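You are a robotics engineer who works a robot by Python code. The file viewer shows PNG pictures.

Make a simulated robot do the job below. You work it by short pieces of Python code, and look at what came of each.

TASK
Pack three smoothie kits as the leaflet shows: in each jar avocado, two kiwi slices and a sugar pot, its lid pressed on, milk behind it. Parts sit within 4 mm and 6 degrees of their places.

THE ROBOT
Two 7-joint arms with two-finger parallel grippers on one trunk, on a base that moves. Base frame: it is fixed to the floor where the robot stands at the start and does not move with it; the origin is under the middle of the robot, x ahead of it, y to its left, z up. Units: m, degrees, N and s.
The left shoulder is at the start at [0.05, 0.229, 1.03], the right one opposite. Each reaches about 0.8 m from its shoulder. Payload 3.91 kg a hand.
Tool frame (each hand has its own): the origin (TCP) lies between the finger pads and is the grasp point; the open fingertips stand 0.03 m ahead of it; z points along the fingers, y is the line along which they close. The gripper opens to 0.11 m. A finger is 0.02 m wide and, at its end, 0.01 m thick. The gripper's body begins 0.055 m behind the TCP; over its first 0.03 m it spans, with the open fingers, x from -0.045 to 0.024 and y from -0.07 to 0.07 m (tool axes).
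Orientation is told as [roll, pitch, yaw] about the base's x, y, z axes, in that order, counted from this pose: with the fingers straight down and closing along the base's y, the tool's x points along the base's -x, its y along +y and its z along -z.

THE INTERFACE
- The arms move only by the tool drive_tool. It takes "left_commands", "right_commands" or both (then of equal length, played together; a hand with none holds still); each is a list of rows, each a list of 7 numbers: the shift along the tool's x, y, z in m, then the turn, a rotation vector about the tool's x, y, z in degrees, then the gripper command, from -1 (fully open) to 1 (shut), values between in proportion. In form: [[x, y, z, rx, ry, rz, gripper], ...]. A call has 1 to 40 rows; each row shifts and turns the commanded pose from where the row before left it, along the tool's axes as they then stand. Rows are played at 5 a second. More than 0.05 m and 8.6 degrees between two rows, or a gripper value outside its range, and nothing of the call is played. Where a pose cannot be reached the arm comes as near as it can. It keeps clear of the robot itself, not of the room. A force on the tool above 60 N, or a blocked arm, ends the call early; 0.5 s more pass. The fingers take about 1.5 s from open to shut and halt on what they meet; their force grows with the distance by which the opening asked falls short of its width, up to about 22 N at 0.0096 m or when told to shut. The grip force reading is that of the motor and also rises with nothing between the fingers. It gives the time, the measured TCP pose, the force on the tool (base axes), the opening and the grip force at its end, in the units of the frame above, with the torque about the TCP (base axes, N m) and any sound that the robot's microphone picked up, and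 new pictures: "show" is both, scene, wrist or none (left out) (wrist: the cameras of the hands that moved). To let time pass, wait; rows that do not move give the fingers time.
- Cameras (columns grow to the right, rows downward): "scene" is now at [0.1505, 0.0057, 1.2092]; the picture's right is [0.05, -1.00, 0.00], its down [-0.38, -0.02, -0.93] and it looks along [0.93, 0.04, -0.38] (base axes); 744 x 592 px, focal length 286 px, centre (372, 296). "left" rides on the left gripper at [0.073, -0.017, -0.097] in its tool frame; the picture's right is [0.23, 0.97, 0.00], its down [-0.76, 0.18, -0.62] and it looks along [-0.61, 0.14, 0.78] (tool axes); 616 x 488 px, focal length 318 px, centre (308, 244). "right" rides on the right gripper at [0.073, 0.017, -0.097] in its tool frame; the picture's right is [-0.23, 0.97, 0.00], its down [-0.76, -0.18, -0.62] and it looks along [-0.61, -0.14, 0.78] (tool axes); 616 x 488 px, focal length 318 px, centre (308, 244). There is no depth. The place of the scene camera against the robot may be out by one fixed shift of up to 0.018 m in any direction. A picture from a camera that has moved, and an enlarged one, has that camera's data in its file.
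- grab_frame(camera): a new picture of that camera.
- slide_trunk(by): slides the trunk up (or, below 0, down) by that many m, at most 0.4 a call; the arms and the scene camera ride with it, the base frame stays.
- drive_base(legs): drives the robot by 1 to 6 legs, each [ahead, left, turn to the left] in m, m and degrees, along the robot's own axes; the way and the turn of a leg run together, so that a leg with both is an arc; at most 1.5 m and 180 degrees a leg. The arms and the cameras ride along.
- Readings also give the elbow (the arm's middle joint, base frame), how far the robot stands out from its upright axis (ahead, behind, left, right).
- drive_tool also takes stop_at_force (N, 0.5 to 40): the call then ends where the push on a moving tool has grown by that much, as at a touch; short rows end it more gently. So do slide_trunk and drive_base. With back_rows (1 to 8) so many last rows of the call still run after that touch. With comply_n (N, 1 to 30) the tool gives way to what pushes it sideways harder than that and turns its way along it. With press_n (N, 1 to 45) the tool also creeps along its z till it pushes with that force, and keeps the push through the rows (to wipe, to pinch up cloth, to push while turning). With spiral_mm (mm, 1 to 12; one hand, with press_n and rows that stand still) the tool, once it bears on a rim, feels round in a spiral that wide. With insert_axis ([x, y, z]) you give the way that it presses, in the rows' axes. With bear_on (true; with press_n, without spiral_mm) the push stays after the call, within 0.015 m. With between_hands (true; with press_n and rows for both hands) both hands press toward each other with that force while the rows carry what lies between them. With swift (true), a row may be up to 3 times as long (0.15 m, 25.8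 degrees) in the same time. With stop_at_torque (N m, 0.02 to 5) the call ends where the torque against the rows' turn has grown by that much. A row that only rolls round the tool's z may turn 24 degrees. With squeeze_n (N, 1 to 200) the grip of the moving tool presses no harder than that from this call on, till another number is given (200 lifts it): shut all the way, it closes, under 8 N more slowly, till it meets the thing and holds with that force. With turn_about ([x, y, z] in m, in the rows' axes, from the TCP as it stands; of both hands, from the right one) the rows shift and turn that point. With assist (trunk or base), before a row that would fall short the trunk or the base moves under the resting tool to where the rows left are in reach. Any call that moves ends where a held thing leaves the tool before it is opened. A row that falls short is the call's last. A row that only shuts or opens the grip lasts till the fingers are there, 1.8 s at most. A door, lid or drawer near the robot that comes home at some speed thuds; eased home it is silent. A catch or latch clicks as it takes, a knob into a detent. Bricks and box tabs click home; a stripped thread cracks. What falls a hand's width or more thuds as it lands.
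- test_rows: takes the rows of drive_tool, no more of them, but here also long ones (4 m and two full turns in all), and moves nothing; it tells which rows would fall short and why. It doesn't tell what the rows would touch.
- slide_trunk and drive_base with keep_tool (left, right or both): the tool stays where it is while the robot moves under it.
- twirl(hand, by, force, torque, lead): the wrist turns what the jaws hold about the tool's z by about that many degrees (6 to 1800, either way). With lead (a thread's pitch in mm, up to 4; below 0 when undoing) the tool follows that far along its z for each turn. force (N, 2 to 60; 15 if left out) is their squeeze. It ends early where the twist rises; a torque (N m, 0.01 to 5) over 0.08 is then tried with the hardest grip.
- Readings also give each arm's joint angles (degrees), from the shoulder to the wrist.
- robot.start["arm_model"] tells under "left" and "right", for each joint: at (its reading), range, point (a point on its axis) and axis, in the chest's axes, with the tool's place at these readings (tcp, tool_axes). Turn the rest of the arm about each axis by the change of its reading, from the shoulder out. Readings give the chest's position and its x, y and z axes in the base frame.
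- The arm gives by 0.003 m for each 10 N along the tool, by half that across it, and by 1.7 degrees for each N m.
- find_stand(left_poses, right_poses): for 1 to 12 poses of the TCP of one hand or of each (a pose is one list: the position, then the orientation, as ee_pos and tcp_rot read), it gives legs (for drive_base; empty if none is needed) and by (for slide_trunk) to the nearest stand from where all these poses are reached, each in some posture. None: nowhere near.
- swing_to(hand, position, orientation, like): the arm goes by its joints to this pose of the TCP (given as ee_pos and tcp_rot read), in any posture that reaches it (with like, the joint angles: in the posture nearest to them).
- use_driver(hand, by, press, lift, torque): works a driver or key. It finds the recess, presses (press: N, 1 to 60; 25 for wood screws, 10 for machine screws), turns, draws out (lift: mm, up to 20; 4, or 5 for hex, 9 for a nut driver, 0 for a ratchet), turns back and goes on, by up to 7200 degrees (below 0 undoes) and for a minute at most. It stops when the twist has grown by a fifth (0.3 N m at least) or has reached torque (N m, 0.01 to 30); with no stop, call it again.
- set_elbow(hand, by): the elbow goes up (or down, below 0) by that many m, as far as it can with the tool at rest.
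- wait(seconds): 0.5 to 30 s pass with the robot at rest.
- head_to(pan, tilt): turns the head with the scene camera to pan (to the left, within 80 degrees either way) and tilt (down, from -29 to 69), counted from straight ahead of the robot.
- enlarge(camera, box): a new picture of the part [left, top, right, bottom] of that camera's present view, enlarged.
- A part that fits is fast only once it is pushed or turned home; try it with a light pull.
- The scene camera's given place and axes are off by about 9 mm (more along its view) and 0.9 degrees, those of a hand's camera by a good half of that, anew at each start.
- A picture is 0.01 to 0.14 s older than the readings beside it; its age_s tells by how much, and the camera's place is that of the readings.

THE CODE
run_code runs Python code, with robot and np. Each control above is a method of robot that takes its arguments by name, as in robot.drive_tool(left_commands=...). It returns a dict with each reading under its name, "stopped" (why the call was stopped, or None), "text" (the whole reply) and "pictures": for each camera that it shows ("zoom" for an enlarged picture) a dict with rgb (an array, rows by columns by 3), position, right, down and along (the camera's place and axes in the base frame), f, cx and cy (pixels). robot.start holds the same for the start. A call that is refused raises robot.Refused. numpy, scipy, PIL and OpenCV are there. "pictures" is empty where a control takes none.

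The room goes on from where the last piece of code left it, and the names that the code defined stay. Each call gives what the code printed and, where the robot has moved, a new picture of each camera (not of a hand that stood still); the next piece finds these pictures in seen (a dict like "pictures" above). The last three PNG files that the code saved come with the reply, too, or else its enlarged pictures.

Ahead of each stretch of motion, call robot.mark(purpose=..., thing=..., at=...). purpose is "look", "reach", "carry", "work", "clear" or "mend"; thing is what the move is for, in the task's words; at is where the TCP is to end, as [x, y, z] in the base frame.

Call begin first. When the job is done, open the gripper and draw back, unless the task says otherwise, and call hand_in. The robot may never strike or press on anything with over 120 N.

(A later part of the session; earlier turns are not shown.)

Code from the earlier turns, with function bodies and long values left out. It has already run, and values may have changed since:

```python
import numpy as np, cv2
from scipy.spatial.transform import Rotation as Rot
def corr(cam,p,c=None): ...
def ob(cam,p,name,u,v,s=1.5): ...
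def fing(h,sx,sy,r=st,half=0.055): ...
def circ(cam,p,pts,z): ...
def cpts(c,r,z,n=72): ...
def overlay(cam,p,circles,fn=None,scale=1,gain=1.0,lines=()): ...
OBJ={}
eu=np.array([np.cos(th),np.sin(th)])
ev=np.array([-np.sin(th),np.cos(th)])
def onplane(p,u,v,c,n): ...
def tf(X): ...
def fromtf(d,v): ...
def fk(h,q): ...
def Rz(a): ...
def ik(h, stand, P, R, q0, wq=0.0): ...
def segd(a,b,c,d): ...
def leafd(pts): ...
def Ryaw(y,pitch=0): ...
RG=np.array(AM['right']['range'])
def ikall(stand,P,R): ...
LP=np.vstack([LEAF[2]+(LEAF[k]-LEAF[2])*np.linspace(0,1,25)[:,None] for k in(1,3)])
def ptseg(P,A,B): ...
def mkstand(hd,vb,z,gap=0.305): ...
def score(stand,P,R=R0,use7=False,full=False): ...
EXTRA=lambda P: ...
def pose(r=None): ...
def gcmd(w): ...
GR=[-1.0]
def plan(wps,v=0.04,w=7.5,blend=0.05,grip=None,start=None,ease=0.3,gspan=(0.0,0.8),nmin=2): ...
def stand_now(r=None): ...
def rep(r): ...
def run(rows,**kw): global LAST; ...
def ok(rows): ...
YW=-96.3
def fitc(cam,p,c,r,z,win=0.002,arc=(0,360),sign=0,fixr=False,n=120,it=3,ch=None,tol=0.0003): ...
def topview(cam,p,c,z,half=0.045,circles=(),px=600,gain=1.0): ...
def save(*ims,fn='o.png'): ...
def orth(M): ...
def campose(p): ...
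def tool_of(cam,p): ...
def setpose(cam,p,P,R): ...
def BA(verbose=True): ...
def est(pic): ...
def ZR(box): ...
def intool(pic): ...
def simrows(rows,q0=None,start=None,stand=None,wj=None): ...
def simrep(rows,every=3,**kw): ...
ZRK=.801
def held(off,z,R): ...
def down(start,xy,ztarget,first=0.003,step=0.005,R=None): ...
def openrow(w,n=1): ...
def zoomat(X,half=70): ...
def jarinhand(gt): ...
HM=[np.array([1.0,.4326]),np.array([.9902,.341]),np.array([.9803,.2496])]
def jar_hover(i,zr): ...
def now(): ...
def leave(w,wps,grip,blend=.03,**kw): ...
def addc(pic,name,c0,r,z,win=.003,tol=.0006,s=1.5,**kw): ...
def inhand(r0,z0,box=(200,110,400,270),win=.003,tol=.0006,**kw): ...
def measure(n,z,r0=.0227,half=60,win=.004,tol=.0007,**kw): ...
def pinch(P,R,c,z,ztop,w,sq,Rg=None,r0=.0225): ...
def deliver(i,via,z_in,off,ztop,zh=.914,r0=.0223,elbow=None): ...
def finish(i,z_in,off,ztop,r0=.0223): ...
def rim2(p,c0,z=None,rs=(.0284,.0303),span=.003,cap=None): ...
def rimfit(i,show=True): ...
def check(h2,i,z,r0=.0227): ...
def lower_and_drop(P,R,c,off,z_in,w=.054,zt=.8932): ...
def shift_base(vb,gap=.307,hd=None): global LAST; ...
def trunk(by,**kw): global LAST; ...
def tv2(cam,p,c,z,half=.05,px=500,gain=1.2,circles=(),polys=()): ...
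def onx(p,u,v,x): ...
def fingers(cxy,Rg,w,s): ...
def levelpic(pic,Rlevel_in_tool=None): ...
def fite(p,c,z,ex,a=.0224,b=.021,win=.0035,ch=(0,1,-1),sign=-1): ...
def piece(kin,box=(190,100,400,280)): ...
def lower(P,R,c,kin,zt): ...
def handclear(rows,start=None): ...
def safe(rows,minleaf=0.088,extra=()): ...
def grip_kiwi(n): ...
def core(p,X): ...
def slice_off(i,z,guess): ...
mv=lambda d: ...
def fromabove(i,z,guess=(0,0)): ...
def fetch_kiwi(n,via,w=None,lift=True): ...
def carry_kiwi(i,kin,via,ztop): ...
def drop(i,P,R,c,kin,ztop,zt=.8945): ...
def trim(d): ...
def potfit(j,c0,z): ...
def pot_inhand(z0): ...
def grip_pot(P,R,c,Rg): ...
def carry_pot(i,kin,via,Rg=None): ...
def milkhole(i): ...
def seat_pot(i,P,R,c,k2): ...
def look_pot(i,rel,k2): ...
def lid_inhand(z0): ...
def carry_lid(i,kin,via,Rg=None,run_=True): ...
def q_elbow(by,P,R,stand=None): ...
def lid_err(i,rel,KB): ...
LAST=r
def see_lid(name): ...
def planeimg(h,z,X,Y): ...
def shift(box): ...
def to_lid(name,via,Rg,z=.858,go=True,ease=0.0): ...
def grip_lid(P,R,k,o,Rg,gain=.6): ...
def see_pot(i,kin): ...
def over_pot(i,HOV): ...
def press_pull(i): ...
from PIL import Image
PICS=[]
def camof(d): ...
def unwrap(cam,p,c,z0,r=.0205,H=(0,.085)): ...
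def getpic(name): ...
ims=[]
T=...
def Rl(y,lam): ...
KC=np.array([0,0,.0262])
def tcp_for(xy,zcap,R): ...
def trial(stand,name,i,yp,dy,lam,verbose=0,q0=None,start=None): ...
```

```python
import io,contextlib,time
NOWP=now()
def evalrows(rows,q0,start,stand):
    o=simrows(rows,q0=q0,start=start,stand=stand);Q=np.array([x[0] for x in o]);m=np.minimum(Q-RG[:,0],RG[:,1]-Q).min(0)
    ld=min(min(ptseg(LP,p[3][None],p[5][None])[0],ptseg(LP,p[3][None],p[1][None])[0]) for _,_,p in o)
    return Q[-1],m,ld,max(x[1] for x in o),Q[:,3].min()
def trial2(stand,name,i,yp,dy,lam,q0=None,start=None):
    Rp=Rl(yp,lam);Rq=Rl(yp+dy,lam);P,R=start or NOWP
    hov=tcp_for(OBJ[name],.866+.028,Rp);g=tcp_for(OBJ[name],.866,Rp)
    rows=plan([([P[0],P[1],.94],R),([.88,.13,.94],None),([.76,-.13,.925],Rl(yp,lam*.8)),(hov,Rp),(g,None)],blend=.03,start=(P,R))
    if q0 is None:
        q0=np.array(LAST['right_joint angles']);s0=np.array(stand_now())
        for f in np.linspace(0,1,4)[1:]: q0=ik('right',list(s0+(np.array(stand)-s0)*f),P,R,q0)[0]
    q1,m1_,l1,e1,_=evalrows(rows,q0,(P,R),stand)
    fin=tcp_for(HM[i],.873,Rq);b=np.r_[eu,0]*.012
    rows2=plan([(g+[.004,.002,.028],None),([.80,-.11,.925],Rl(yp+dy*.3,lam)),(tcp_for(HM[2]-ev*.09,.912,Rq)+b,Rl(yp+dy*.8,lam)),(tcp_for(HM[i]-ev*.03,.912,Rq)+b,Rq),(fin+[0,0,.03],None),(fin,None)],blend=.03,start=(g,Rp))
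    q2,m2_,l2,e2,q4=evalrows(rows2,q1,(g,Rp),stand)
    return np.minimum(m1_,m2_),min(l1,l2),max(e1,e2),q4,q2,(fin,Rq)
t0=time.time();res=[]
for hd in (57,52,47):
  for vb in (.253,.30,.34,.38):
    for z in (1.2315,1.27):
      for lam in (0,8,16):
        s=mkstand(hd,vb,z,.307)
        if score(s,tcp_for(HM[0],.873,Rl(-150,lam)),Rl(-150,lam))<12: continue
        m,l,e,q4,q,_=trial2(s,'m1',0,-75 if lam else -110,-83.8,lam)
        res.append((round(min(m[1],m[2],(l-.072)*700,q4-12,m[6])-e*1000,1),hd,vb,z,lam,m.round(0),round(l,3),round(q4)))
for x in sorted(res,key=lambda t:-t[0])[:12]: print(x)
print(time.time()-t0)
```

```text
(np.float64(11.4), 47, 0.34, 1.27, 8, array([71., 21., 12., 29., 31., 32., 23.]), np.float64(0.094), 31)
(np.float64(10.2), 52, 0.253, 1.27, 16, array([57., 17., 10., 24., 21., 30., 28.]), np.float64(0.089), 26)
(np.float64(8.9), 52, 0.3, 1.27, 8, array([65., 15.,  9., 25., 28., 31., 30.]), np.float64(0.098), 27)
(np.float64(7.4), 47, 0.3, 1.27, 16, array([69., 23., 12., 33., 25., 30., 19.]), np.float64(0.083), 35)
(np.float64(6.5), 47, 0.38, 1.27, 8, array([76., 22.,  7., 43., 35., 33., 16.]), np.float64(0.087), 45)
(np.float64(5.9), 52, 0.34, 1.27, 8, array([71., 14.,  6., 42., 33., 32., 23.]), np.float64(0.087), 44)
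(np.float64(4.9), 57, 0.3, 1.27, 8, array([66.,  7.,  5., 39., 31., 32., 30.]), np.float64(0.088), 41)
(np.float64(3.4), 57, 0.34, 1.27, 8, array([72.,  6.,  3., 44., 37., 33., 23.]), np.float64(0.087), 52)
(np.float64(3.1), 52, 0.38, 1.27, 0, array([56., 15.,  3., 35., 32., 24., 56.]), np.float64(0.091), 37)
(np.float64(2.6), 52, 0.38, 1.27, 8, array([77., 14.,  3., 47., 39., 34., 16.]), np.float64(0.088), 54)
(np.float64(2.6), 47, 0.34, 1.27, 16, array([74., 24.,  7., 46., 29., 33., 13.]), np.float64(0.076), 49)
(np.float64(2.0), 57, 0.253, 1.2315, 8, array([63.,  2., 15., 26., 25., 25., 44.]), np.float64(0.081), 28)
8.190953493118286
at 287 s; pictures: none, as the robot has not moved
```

```python
THING="milk";LAM=18;YP=-68;Rp=Rl(YP,LAM);P,R=now()
hov=tcp_for(OBJ['m1'],.866+.030,Rp)
g_=GR[0];GR[0]=gcmd(.042)
rows=[[0,0,-.002,0,0,0,gcmd(.042)]]+plan([([P[0],P[1],.94],R),([.88,.13,.94],None),([.74,-.15,.928],Rl(YP,LAM*.85)),(hov,Rp)],blend=.03,start=(P,R));GR[0]=g_
ext=[[*map(float,Rp.T@[0,0,-.03]),0,0,0,gcmd(.042)]]
print(hov,robot.test_rows(right_commands=rows+ext)['text'])
if safe(rows,extra=ext):
    robot.mark(purpose="reach",thing=THING,at=[*map(float,tcp_for(OBJ['m1'],.866,Rp))])
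    r=run(rows)
    j=zoomat(OBJ['m1']-[0,0,.03],95);P,R=est(j)
    k=fitc('right',j,OBJ['m1'],.0138,.8715,win=.003,tol=.0003);print(P,k)
    save(overlay('right',j,[(k[0],k[1],.8715),(k[0],.0138,.860),(k[0],.0205,.846),(k[0],.0205,.773)],gain=1.2,scale=1.7))
```

```text
[ 0.624  -0.1961  0.9209] every row is in reach
hand to leaflet 0.056
sim: rows 19 min leaf 0.14 margins [88.  0. 15. 36. 58. 31. 29.] err 0.0001 end [  67.  144. -132.   96.  -47.   49. -143.]
t 291.3 stop None pos [ 0.6238 -0.197   0.9249] rot [-0.1, 17.7, -68.0] F [-0.1, -0.3, 0.2] T [-0.01, 0.0, -0.02] w 0.0417 0.0 
  q [58.9, 144.8, -128.7, 98.8, -41.3, 48.4, -146.6] elb [-0.041 -0.114  1.347] leaf 0.367 chest [ 0.2645  0.226  50.9545  1.2305]
  * right joints allow a turn about the tool's z of : [360.0, -20.0]
[ 0.6238 -0.1972  0.9248] (array([ 0.6212, -0.1888]), np.float64(0.01391268830860591), np.float64(0.93))
at 291 s; pictures: scene, right, o.png
```

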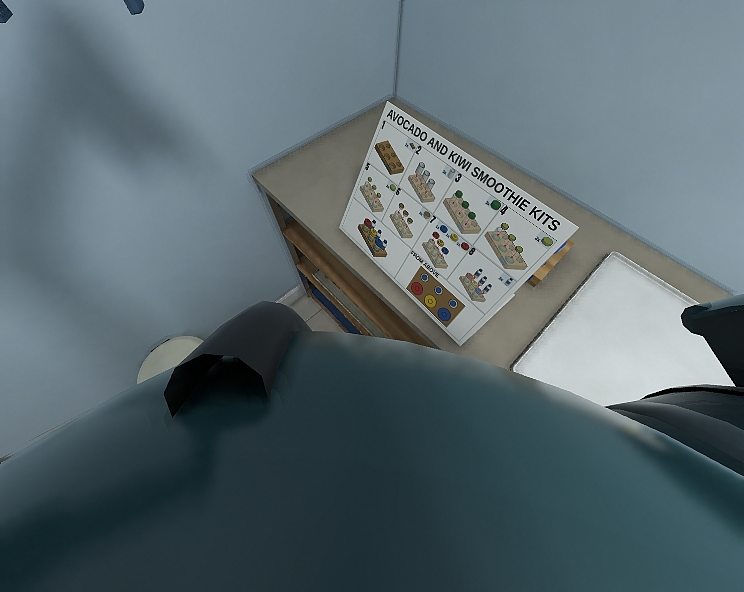

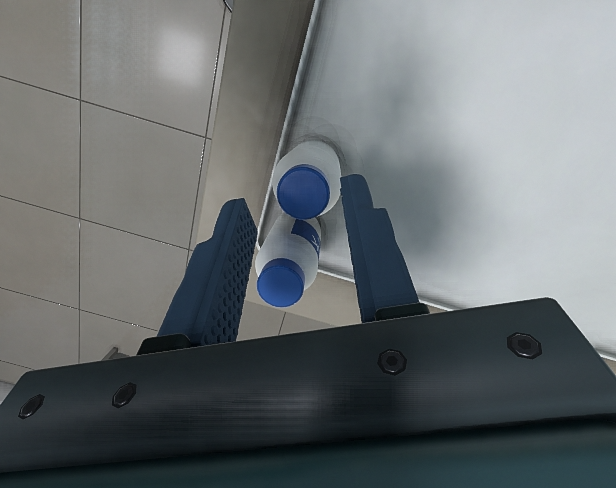

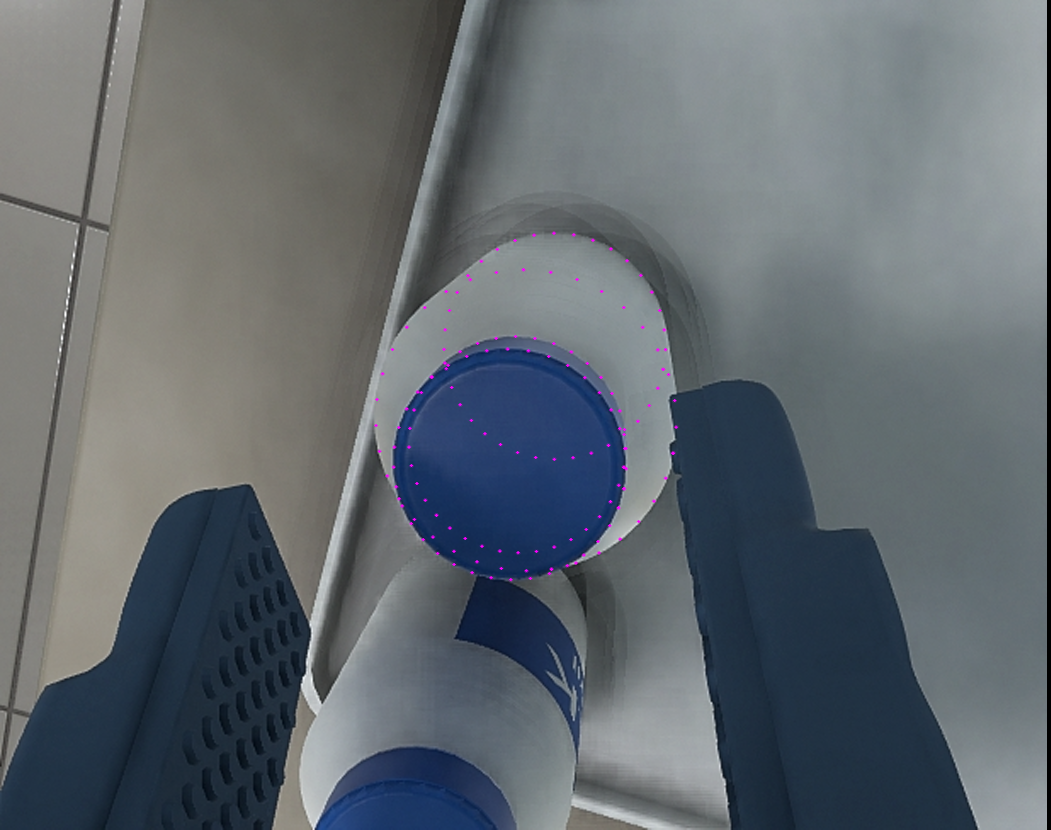

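```python
def capfit(c0,z=.8715):
    j=zoomat(np.r_[c0[:2],z-.02],85);P,R=est(j);k=fitc('right',j,c0,.0138,z,win=.003,tol=.0003,fixr=True);k1=fitc('right',j,k[0],.0138,z,win=.001,tol=.0003);print(P,'cap',k,k1);return P,R,k[0],j
def grip_cap(P,R,c,Rp):
    g=tcp_for(c,.866,Rp)+Rp[:,1]*.0002;mid=g+[0,0,.0145];mid[:2]=P[:2]+(mid[:2]-P[:2])*.7
    r=run(plan([(mid,Rp)],v=.012,start=(P,R)))
    P,R,c,j=capfit(c);g=tcp_for(c,.866,Rp)+Rp[:,1]*.0002;print('to go',((g-P)*1000).round(1))
    if np.linalg.norm((g-P)[:2])>.006: print('NOT RUN');return
    r=run(plan([(g,Rp)],v=.009,start=(P,R)))
    P,R,c,j=capfit(c);d=R.T@(np.r_[c,.866]-P);print('cap in tool',(d*1000).round(1))
    save(overlay('right',j,[(c,.0138,.8715),(c,.0138,.860),(c,.0205,.846),(c,.0205,.773)],gain=1.2,scale=1.5));return P,R,c,d
P,R,c,d=grip_cap(P,R,k[0],Rp)
```

```text
t 292.3 stop None pos [ 0.6239 -0.1955  0.9047] rot [-0.2, 17.7, -68.0] F [-0.5, 0.7, -0.6] T [0.0, 0.01, 0.01] w 0.0417 0.0 
  q [61.7, 142.7, -131.6, 97.3, -42.0, 46.5, -146.4] elb [-0.034 -0.118  1.333] leaf 0.367 chest [ 0.2643  0.226  50.9501  1.2305]
  * right joints allow a turn about the tool's z of : [360.0, -30.0]
[ 0.6237 -0.1956  0.9049] cap (array([ 0.6204, -0.1879]), 0.0138, np.float64(1.0)) (array([ 0.6204, -0.1879]), np.float64(0.013939231861595543), np.float64(1.0))
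to go [ -0.2   0.2 -14. ]
t 293.2 stop None pos [ 0.6234 -0.1951  0.8911] rot [0.0, 18.2, -67.9] F [0.5, 0.0, 0.0] T [0.01, -0.02, -0.03] w 0.0417 0.1 
  q [64.3, 141.6, -133.8, 95.7, -42.0, 46.1, -147.0] elb [-0.031 -0.124  1.319] leaf 0.367 chest [ 0.2644  0.226  50.9501  1.2305]
  * right joints allow a turn about the tool's z of : [360.0, -30.0]
[ 0.6236 -0.1954  0.891 ] cap (array([ 0.6206, -0.1885]), 0.0138, np.float64(1.0)) (array([ 0.6206, -0.1885]), np.float64(0.013864001687155493), np.float64(1.0))
cap in tool [-0.7 -0.2 26.1]
at 293 s; pictures: scene, right, o.png
```

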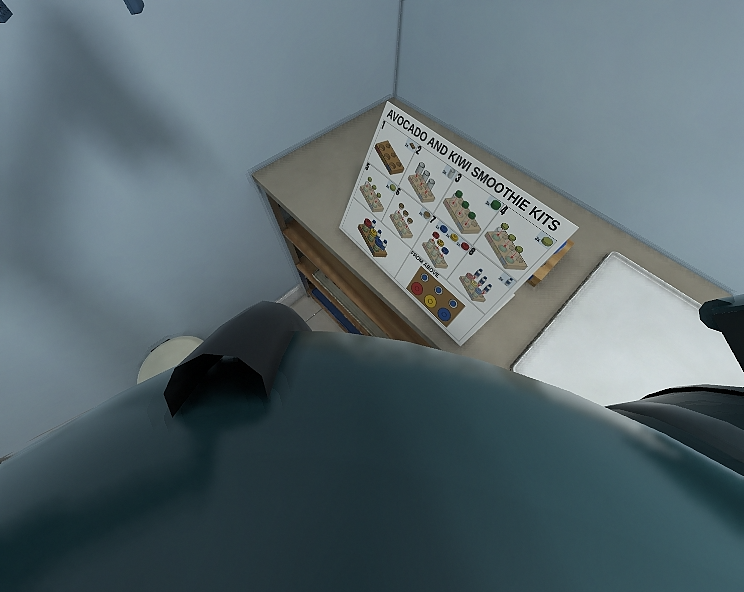

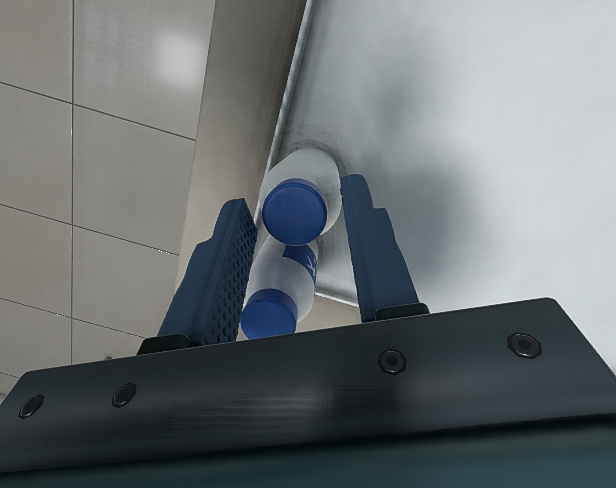

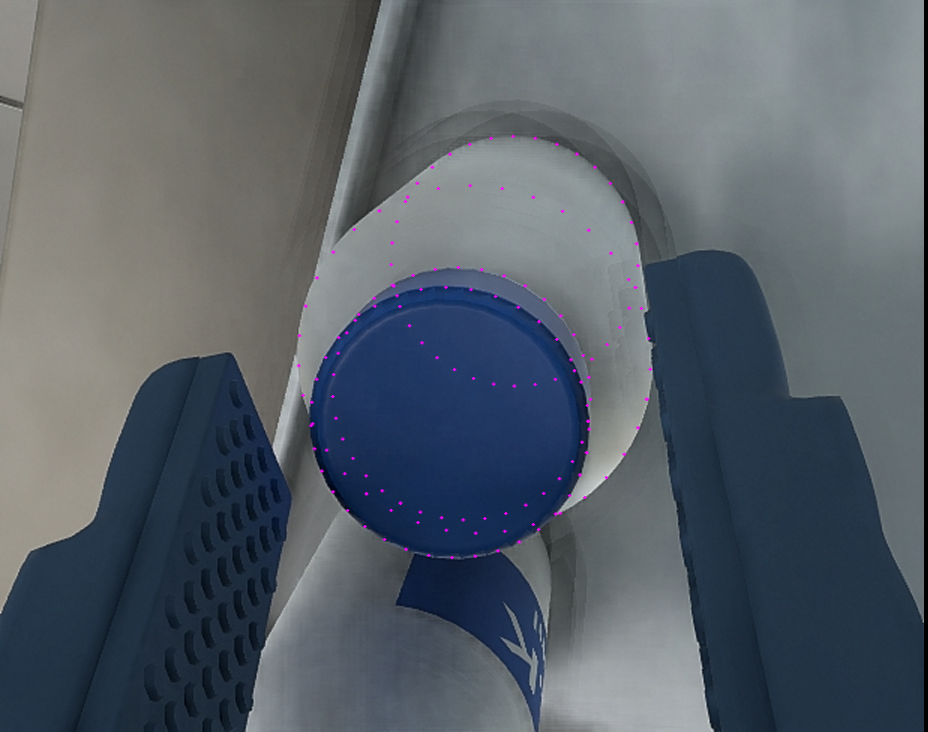

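```python
r=run([[0,0,0,0,0,0,1.0]],squeeze_n=200)
def bottle_fit(ct,cb,zt,zb,half=85):
    """cap top and foot circles; returns their centres in tool axes"""
    j=zoomat(np.r_[ct[:2],zt-.02],half);P,R=est(j)
    k=fitc('right',j,ct,.0139,zt,win=.0015,tol=.0003,fixr=True)
    v=corr('right',j)['position'][:2]-np.array(cb[:2]);az=np.degrees(np.arctan2(v[1],v[0]))
    b=fitc('right',j,cb,.0203,zb,win=.003,tol=.0003,fixr=True,arc=(az-75,az+75))
    print('cap',k,'foot',b,'tilt deg',np.degrees((k[0]-b[0])/(zt-zb)).round(2))
    im=overlay('right',j,[(k[0],.0139,zt),(b[0],.0203,zb),(k[0]+(b[0]-k[0])*.26,.0205,zt-.0255)],gain=1.2,scale=1.4)
    return R.T@(np.r_[k[0],zt]-P),R.T@(np.r_[b[0],zb]-P),im,P,R
BT,BB,im,P,Rgrip=bottle_fit(c,c,.8715,.7735);print(BT,BB);save(im)
```

```text
t 294.0 stop None pos [ 0.6234 -0.1951  0.8911] rot [0.0, 18.2, -67.9] F [-0.2, -0.1, 0.6] T [-0.02, 0.01, 0.03] w 0.0273 22.2 
  q [64.3, 141.7, -133.8, 95.7, -42.1, 46.1, -147.0] elb [-0.031 -0.124  1.319] leaf 0.367 chest [ 0.2643  0.226  50.9501  1.2305]
  * left_mean force : [-0.09, 0.1, -0.14]
  * right_mean force : [-0.15, -0.33, -0.01]
  * right joints allow a turn about the tool's z of : [360.0, -30.0]
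cap (array([ 0.6209, -0.1887]), 0.0139, np.float64(0.83)) foot (array([ 0.621 , -0.1885]), 0.0203, np.float64(0.79)) tilt deg [-0.04 -0.12]
[ 0.0007 -0.      0.0208] [-0.0298  0.0001  0.1139]
at 294 s; pictures: scene, right, o.png
```

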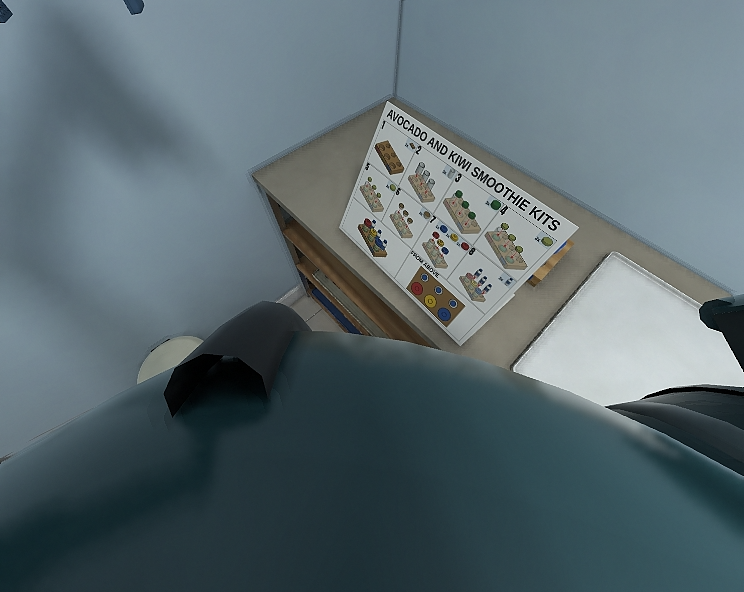

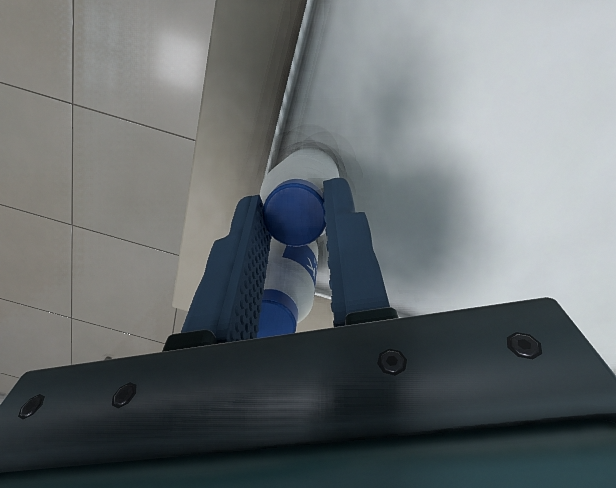

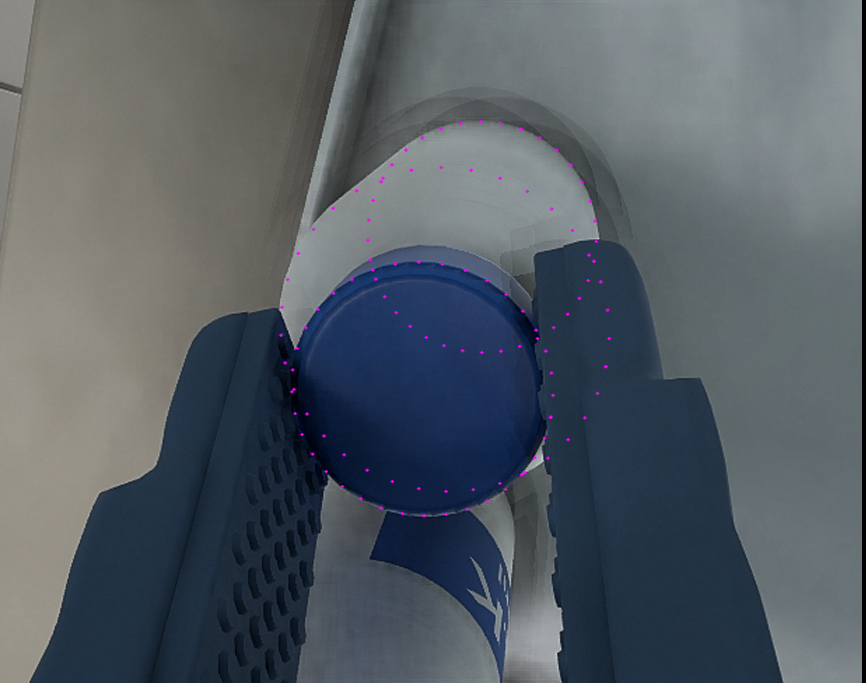

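```python
DY=173.7-(-102.5)-360;Rq=Rz(DY)@Rgrip;Rq=Rl(YP+DY,LAM+.1)
def tcp_foot(xy,z,R): return np.r_[xy[:2],z]-R@BB
robot.mark(purpose="carry",thing=THING,at=[*map(float,tcp_foot(HM[0],.780,Rq))])
r=trunk(.045);P,R=now()
wps=[(tcp_foot([.80,-.11],.819,Rl(YP+DY*.3,LAM)),Rl(YP+DY*.3,LAM)),(tcp_foot(HM[2]-ev*.09+eu*.012,.820,Rl(YP+DY*.85,LAM)),Rl(YP+DY*.85,LAM)),(tcp_foot(HM[0]-ev*.04+eu*.008,.819,Rq),Rq)]
rows=plan(wps,blend=.05,start=(P,R),v=.033)
last=wps[-1][0];e1=tcp_foot(HM[0],.81,Rq);e2=tcp_foot(HM[0],.778,Rq)
ext=[[*map(float,Rq.T@(e1-last)),0,0,0,1.0],[*map(float,Rq.T@(e2-e1)),0,0,0,1.0]]
simrep(rows+ext,every=3);print(handclear(rows+ext),robot.test_rows(right_commands=rows+ext)['text'])
```

```text
t 295.2 stop None pos [ 0.625  -0.1961  0.9353] rot [0.0, 18.2, -67.9] F [-0.4, -1.0, -0.6] T [0.01, 0.02, 0.05] w 0.0273 22.7 
  q [64.0, 141.5, -133.8, 95.7, -41.7, 46.0, -147.2] elb [-0.032 -0.121  1.363] leaf 0.393 chest [ 0.2647  0.2246 50.9501  1.2763]
0 [  64.  141. -133.   96.  -41.   46. -146.] 0.0 elb [-0.026 -0.121  1.365] leaf 0.393
3 [  61.  131. -126.   94.  -36.   43. -129.] 0.0 elb [ 0.024 -0.108  1.36 ] leaf 0.393
6 [  55.  121. -116.   90.  -31.   39. -110.] 0.0 elb [ 0.077 -0.083  1.352] leaf 0.393
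9 [  41.  114. -100.   93.  -34.   30.  -82.] 0.0 elb [ 0.12  -0.048  1.353] leaf 0.351
12 [ 21. 106. -73.  93. -51.  26. -44.] 0.0 elb [ 0.158 -0.009  1.341] leaf 0.284
15 [ 12.  93. -46.  86. -83.  39.  -2.] 0.0 elb [0.182 0.014 1.281] leaf 0.237
18 [  26.   74.  -38.   80. -108.   59.   16.] 0.0 elb [0.192 0.06  1.193] leaf 0.194
21 [  41.   56.  -41.   70. -122.   69.   24.] 0.0 elb [0.195 0.145 1.148] leaf 0.146
24 [  50.   45.  -44.   58. -129.   71.   27.] 0.0 elb [0.189 0.213 1.14 ] leaf 0.118
26 [  53.   35.  -46.   43. -132.   65.   24.] 0.0 elb [0.171 0.265 1.131] leaf 0.087
sim: rows 27 min leaf 0.087 margins [78.  6. 14. 41. 32. 44. 26.] err 0.0001 end [  53.   35.  -46.   43. -132.   65.   24.]
0.09871223767815734 every row is in reach
at 295 s; pictures: scene, right, left
```

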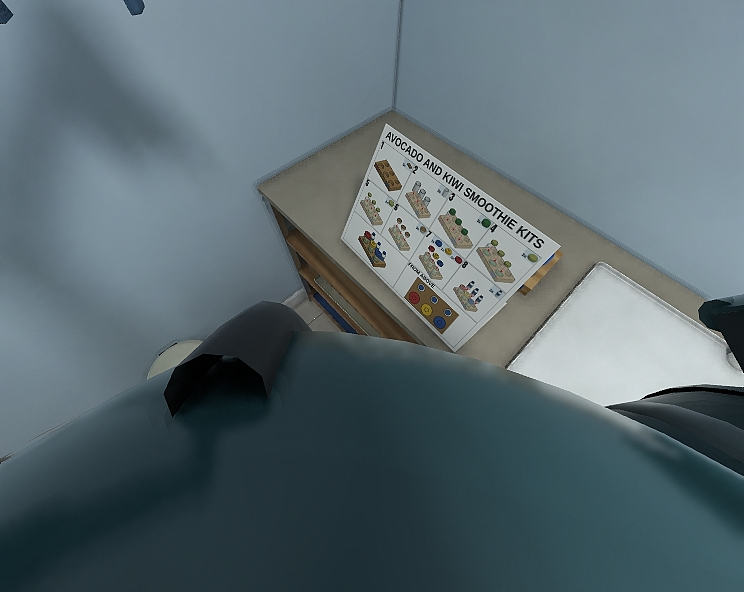

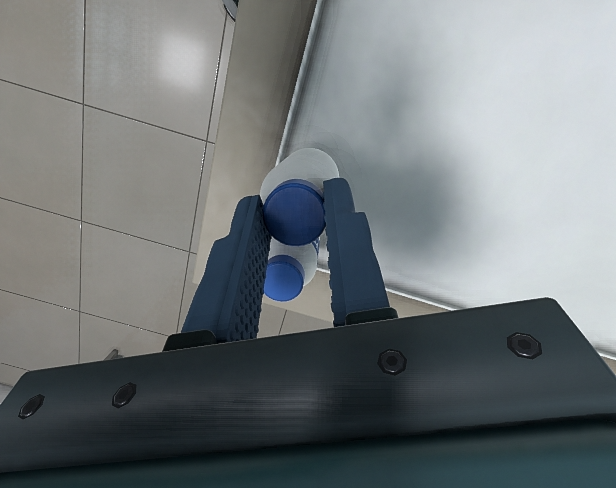

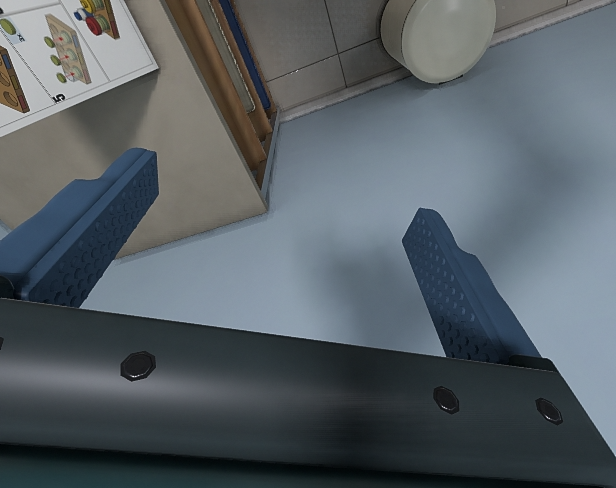

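```python
r=run(rows)
P,R=now();BT2,BB2,im,P,R=bottle_fit(P+R@BT,P+R@BB,(P+R@BT)[2],(P+R@BB)[2]);print(BT2-BT,BB2-BB)
hs=[milkhole(i) for i in range(3)];print(hs)
h=ZR([120,40,500,340]);save(im,overlay('right',h,[(x[0],.022,ZRK) for x in hs],gain=1.4,scale=1.4))
```

```text
t 300.6 stop None pos [0.996  0.3881 0.9369] rot [0.1, 18.2, -151.6] F [-0.3, 0.8, -1.3] T [0.0, 0.0, -0.01] w 0.0273 22.4 
  q [50.8, 46.3, -46.5, 59.3, -127.0, 70.9, 27.6] elb [0.193 0.206 1.143] leaf 0.122 chest [ 0.2639  0.2251 50.9501  1.2729]
  * right joints allow a turn about the tool's z of : [160.0, -200.0]
cap (array([1.0018, 0.3915]), 0.0139, np.float64(0.78)) foot (array([1.0019, 0.3913]), 0.0203, np.float64(0.81)) tilt deg [-0.08  0.14]
[ 0.     -0.0002 -0.0004] [-0.0001 -0.0002 -0.0004]
[(array([0.9995, 0.4333]), 0.022, np.float64(0.82)), (array([0.9897, 0.3416]), 0.022, np.float64(0.8)), (array([0.9798, 0.2502]), 0.022, np.float64(1.0))]
at 301 s; pictures: scene, right, o.png
```

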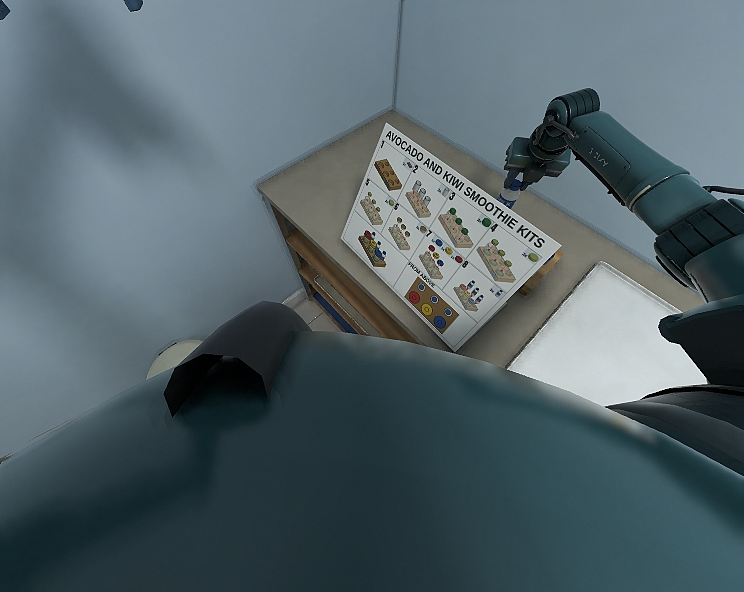

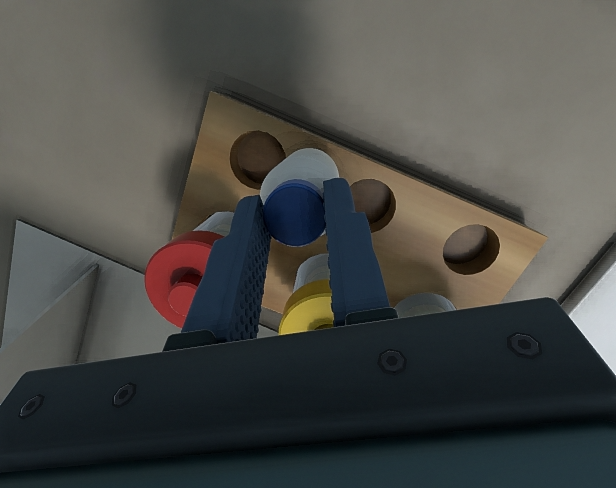

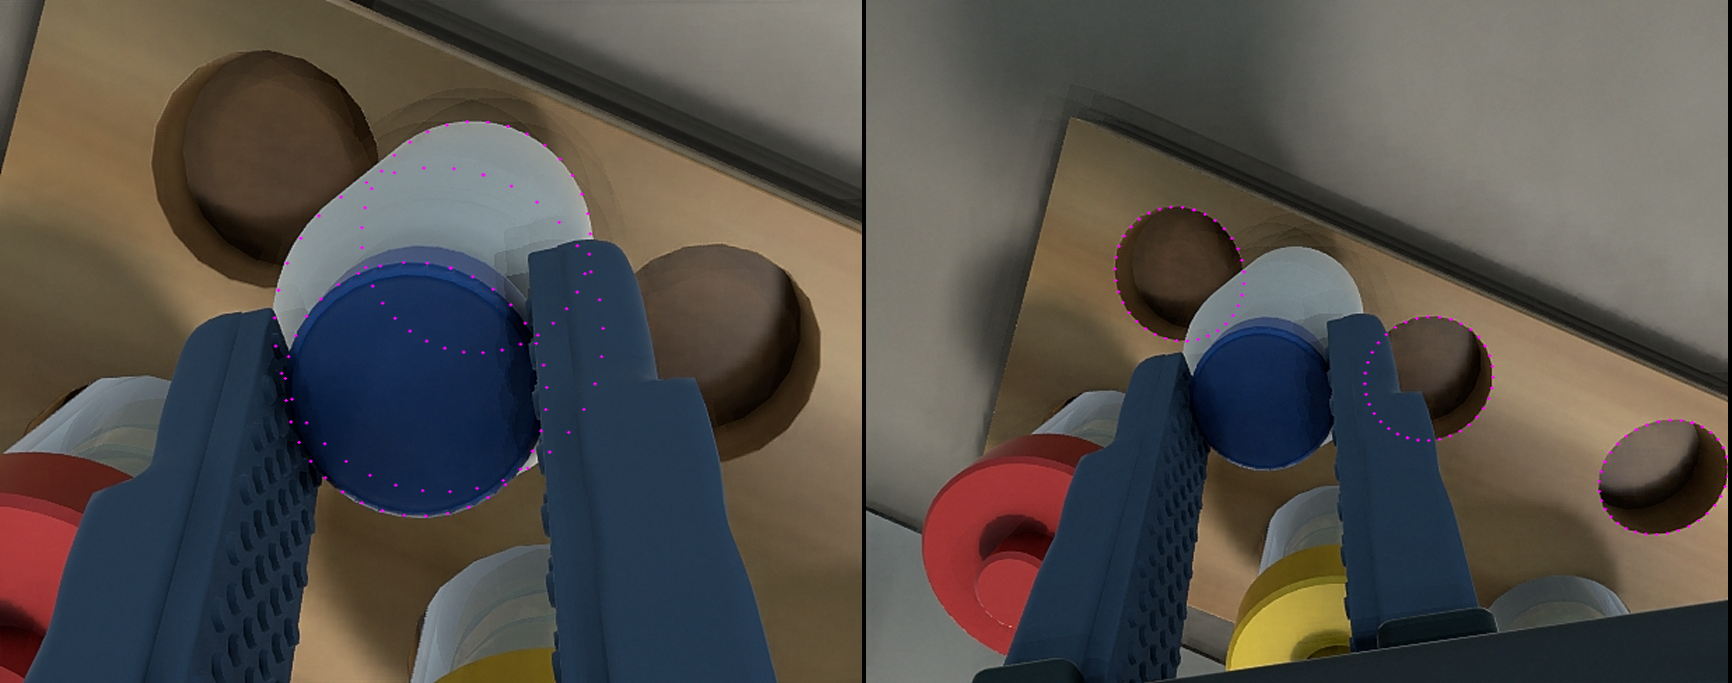

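```python
def foot_err(iref,rel):
    P,R=now();F=P+R@BB;T=P+R@BT
    h=ZR([150,60,470,310]);P,R=est(h);F=P+R@BB;T=P+R@BT
    m=fitc('right',h,HM[iref],.022,ZRK,win=.003,tol=.0004,ch=[1,0,0],sign=1,fixr=True);c=m[0]+rel;e=F[:2]-c
    print('foot z',round(F[2],4),'foot-hole mm',(e*1000).round(1),m[2],'tilt',np.degrees((T-F)[:2]/.098).round(2))
    h2=ZR([235,110,375,225]);save(overlay('right',h,[(m[0],.022,ZRK)],gain=1.4),overlay('right',h2,[(c,.022,ZRK),(F[:2],.0203,F[2])],gain=1.4,scale=1.3));return P,R,e,F[2]
relM=hs[0][0]-hs[1][0];c=hs[0][0]
rows=plan([(tcp_foot(c,.817,Rq),Rq),(tcp_foot(c,.8085,Rq),None)],v=.015,blend=.012,start=(P,R))
if safe(rows,extra=[[*map(float,Rq.T@[0,0,-.029]),0,0,0,1.0]],minleaf=.085):
    r=run(rows);P,R,e,zf=foot_err(1,relM)
```

```text
hand to leaflet 0.098
sim: rows 7 min leaf 0.089 margins [114.  59.  98.  42.  34.  44. 144.] err 0.0 end [  54.   36.  -49.   44. -130.   65.   25.]
t 302.1 stop None pos [0.9934 0.4317 0.9269] rot [-0.1, 18.2, -151.9] F [0.1, 0.2, -0.1] T [0.0, 0.02, 0.03] w 0.0273 22.5 
  q [55.5, 38.0, -48.6, 48.9, -129.9, 69.1, 27.2] elb [0.181 0.257 1.143] leaf 0.106 chest [ 0.2639  0.2251 50.9501  1.2729]
  * right joints allow a turn about the tool's z of : [160.0, -200.0]
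foot z 0.8094 foot-hole mm [0.6 1.4] 1.0 tilt [-0.06 -0.04]
at 302 s; pictures: scene, right, o.png
```

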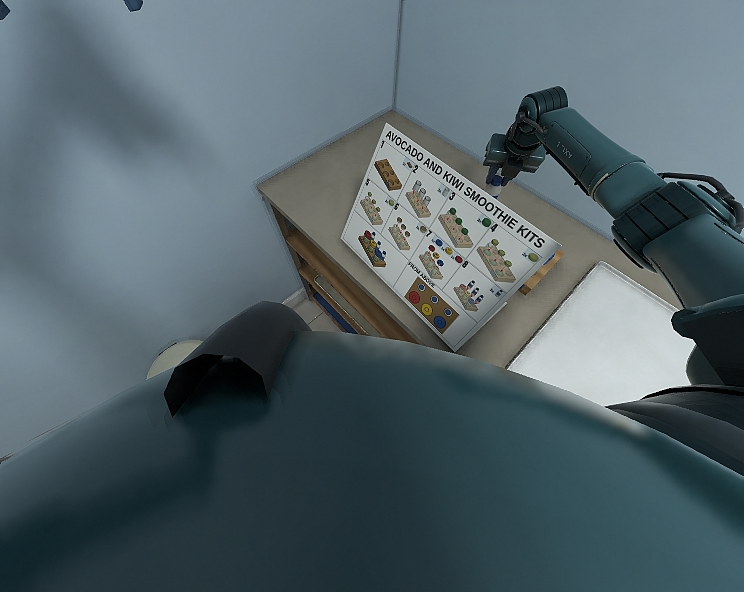

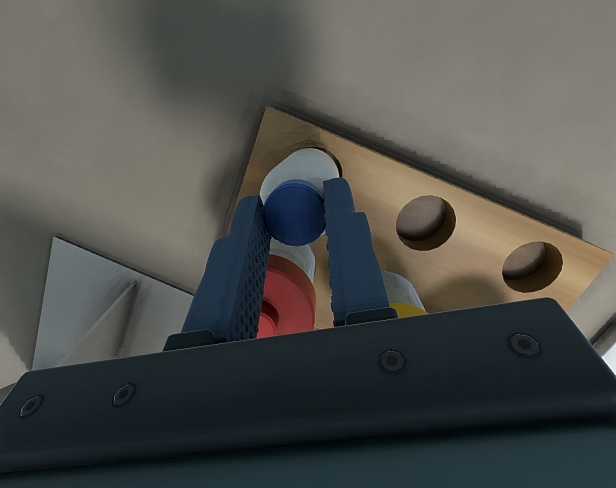

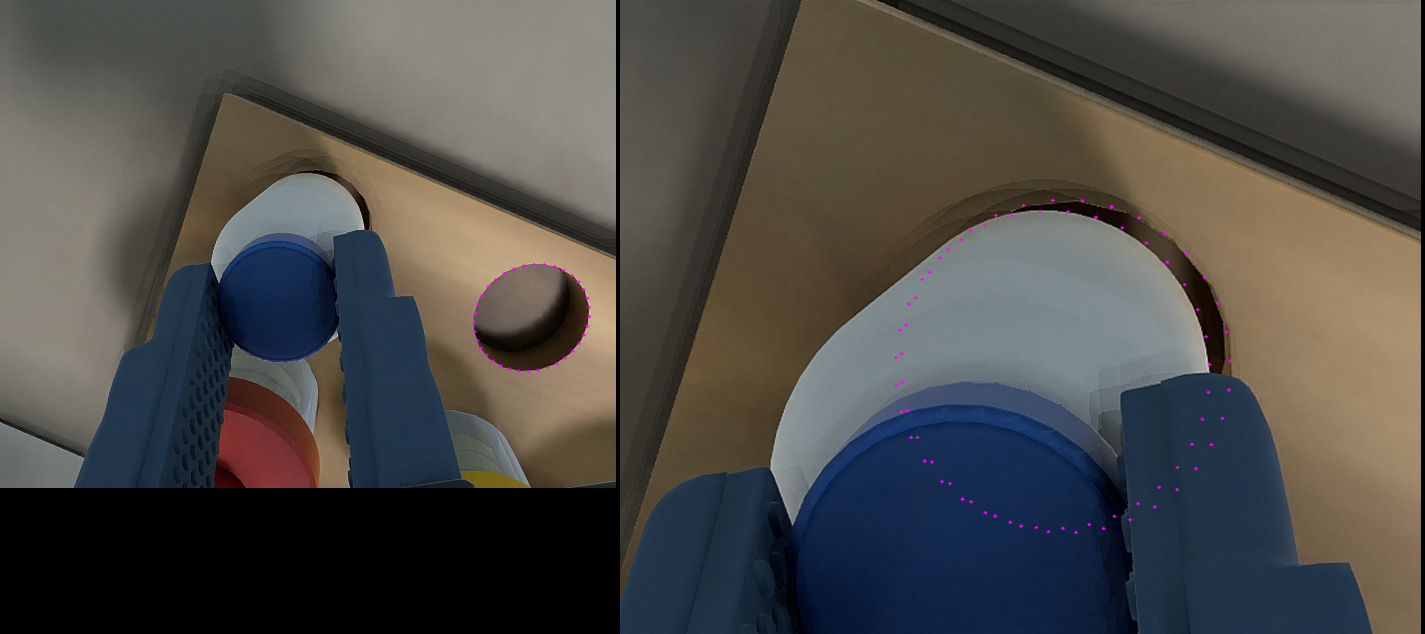

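```python
r=run(down((P,R),P[:2]-e,P[2]-(zf-.774),first=.002,step=.0045),stop_at_force=2.5)
P,R,e,zf=foot_err(1,relM)
```

```text
t 304.4 stop stopped in row 9 (right hand): the force on the tool changed by as much as was asked; the commanded pose now lies on the row's line, as far along as the tool got pos [0.9924 0.4288 0.8983] rot [0.0, 18.3, -151.9] F [0.7, -0.1, -0.3] T [-0.02, -0.02, -0.02] w 0.0273 22.1 
  q [54.4, 35.9, -49.1, 44.0, -129.9, 64.8, 25.4] elb [0.175 0.264 1.132] leaf 0.09 chest [ 0.2637  0.2251 50.9581  1.2729]
  * right joints allow a turn about the tool's z of : [160.0, -200.0]
  * stopped in row 9 (right hand) : the force on the tool changed by as much as was asked; the commanded pose now lies on the row's line, as far along as the tool got
foot z 0.7807 foot-hole mm [ 0.6 -0.3] 0.92 tilt [-0.18 -0.01]
at 304 s; pictures: scene, right, o.png
```

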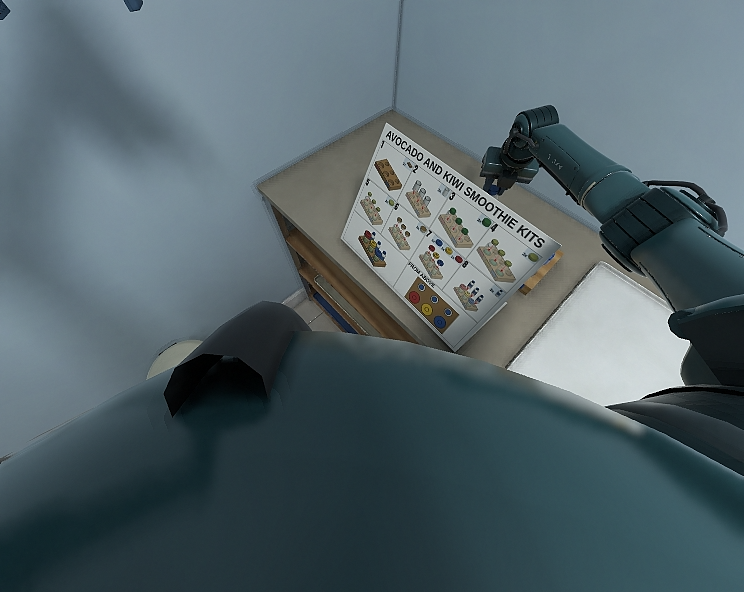

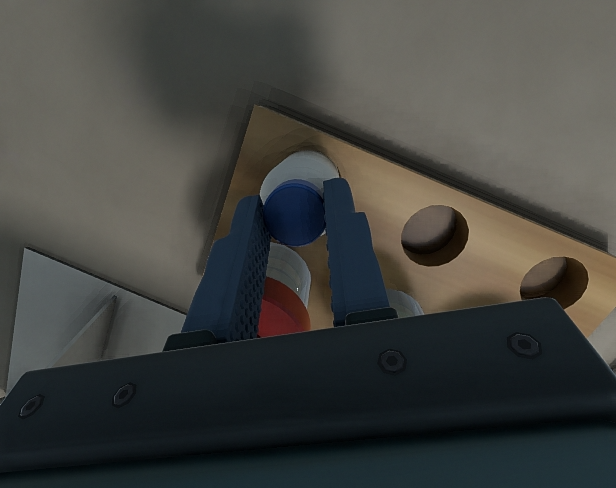

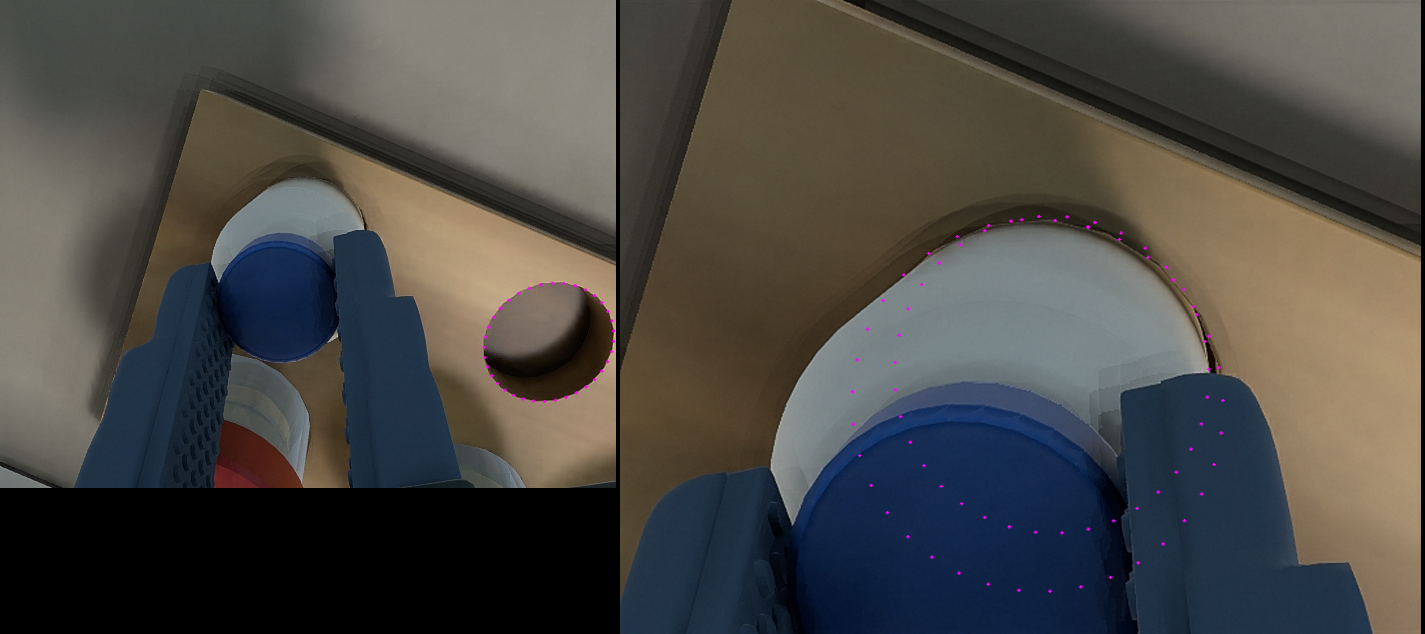

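```python
NOWP=now()
def trial3(stand,name,i,yp,dy,lam,ret=False):
    Rp=Rl(yp,lam);Rq=Rl(yp+dy,lam);P,R=NOWP;y0=YP+DY
    hov=tcp_for(OBJ[name],.866+.028,Rp);g=tcp_for(OBJ[name],.866,Rp);dz=stand[3]-stand_now()[3]
    rows=plan([([P[0],P[1],.935],R),([.93,.13,.935],Rl(y0+(yp-y0)*.4,LAM*.6+lam*.4)),([.76,-.16,.925],Rl(y0+(yp-y0)*.85,lam)),(hov,Rp),(g,None)],blend=.03,start=(P,R))
    q0=ik('right',stand,P,R,np.array(LAST['right_joint angles']))[0]
    q1,m1_,l1,e1,_=evalrows(rows,q0,(P,R),stand)
    fin=tcp_for(HM[i],.873,Rq);b=np.r_[eu,0]*.012
    rows2=plan([(g+[.004,.002,.028],None),([.80,-.14,.925],Rl(yp+dy*.3,lam)),(tcp_for(HM[2]-ev*.09,.912,Rq)+b,Rl(yp+dy*.85,lam)),(tcp_for(HM[i]-ev*.03,.912,Rq)+b,Rq),(fin+[0,0,.03],None),(fin,None)],blend=.03,start=(g,Rp))
    q2,m2_,l2,e2,q4=evalrows(rows2,q1,(g,Rp),stand)
    return np.minimum(m1_,m2_),l2,max(e1,e2),q4,q1,handclear(rows2,start=(g,Rp))
res=[]
for z in (1.273,1.24):
    s=stand_now();s[3]=z
    for yp in (-180,-215,-250,-270):
        for lam in (-20,-10,0,10):
            m,l,e,q4,q,hc=trial3(s,'m2',1,yp,172.7,lam);res.append((round(min(m[1],m[2],(l-.072)*700,q4-12,m[6],m[4],m[5])-e*1000,1),z,yp,lam,m.round(0),round(l,3),round(q4),q.round(0),round(hc,3)))
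for x in sorted(res,key=lambda t:-t[0])[:16]: print(*x)
```

```text
10.4 1.24 -180 -10 [80. 15. 10. 43. 35. 31. 54.] 0.11 58 [  50.  130. -137.   96.  -40.   29.  -30.] 0.081
9.9 1.24 -180 -20 [76. 24. 13. 44. 25. 30. 59.] 0.086 69 [  40.  120. -134.   90.  -31.   36.  -32.] 0.064
9.6 1.24 -270 10 [77. 14. 10. 33. 35. 36. 65.] 0.141 52 [  40.  128. -137.  108.  -65.    4.   89.] 0.133
7.9 1.24 -215 -10 [79. 13.  8. 43. 35. 26. 86.] 0.105 50 [  54.  132. -139.   92.  -32.   35.   -6.] 0.097
7.6 1.273 -180 -20 [67. 32.  8. 45. 23. 34. 59.] 0.089 64 [  38.  111. -139.   87.  -15.   32.  -43.] 0.064
7.2 1.24 -250 10 [78. 12.  7. 32. 35. 37. 78.] 0.147 46 [  42.  130. -140.  108.  -69.    1.   71.] 0.137
7.2 1.24 -270 0 [78.  7.  8. 37. 35. 30. 85.] 0.124 43 [  55.  138. -139.  100.  -43.   22.   56.] 0.133
6.7 1.24 -250 0 [78.  7.  8. 37. 35. 31. 96.] 0.126 43 [  56.  139. -139.  100.  -45.   22.   38.] 0.131
6.0 1.24 -250 -10 [ 78.  10.   6.  35.  35.  23. 105.] 0.106 37 [  59.  136. -141.   90.  -27.   36.   21.] 0.125
5.9 1.24 -215 0 [79.  6.  9. 37. 35. 32. 79.] 0.128 43 [  57.  140. -138.  100.  -48.   23.    5.] 0.118
5.6 1.24 -270 -10 [77.  7.  6. 25. 35. 22. 95.] 0.109 27 [  60.  139. -141.   91.  -26.   35.   37.] 0.133
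5.1 1.24 -180 0 [80.  5.  9. 38. 35. 32. 45.] 0.13 43 [  58.  141. -138.  100.  -51.   24.  -28.] 0.106
4.0 1.273 -270 10 [70. 22.  4. 35. 34. 40. 58.] 0.147 47 [  42.  120. -143.  104.  -65.   -2.   93.] 0.133
3.8 1.24 -215 -20 [79. 23.  4. 49. 26. 20. 91.] 0.082 55 [  51.  122. -143.   82.  -16.   47.  -16.] 0.084
3.5 1.273 -180 -10 [74. 22.  4. 45. 34. 35. 52.] 0.115 54 [  51.  123. -143.   92.  -29.   25.  -37.] 0.081
2.5 1.273 -180 0 [73. 11.  3. 35. 34. 38. 42.] 0.139 37 [  61.  135. -144.   96.  -45.   19.  -32.] 0.106
at 304 s; pictures: none, as the robot has not moved
```

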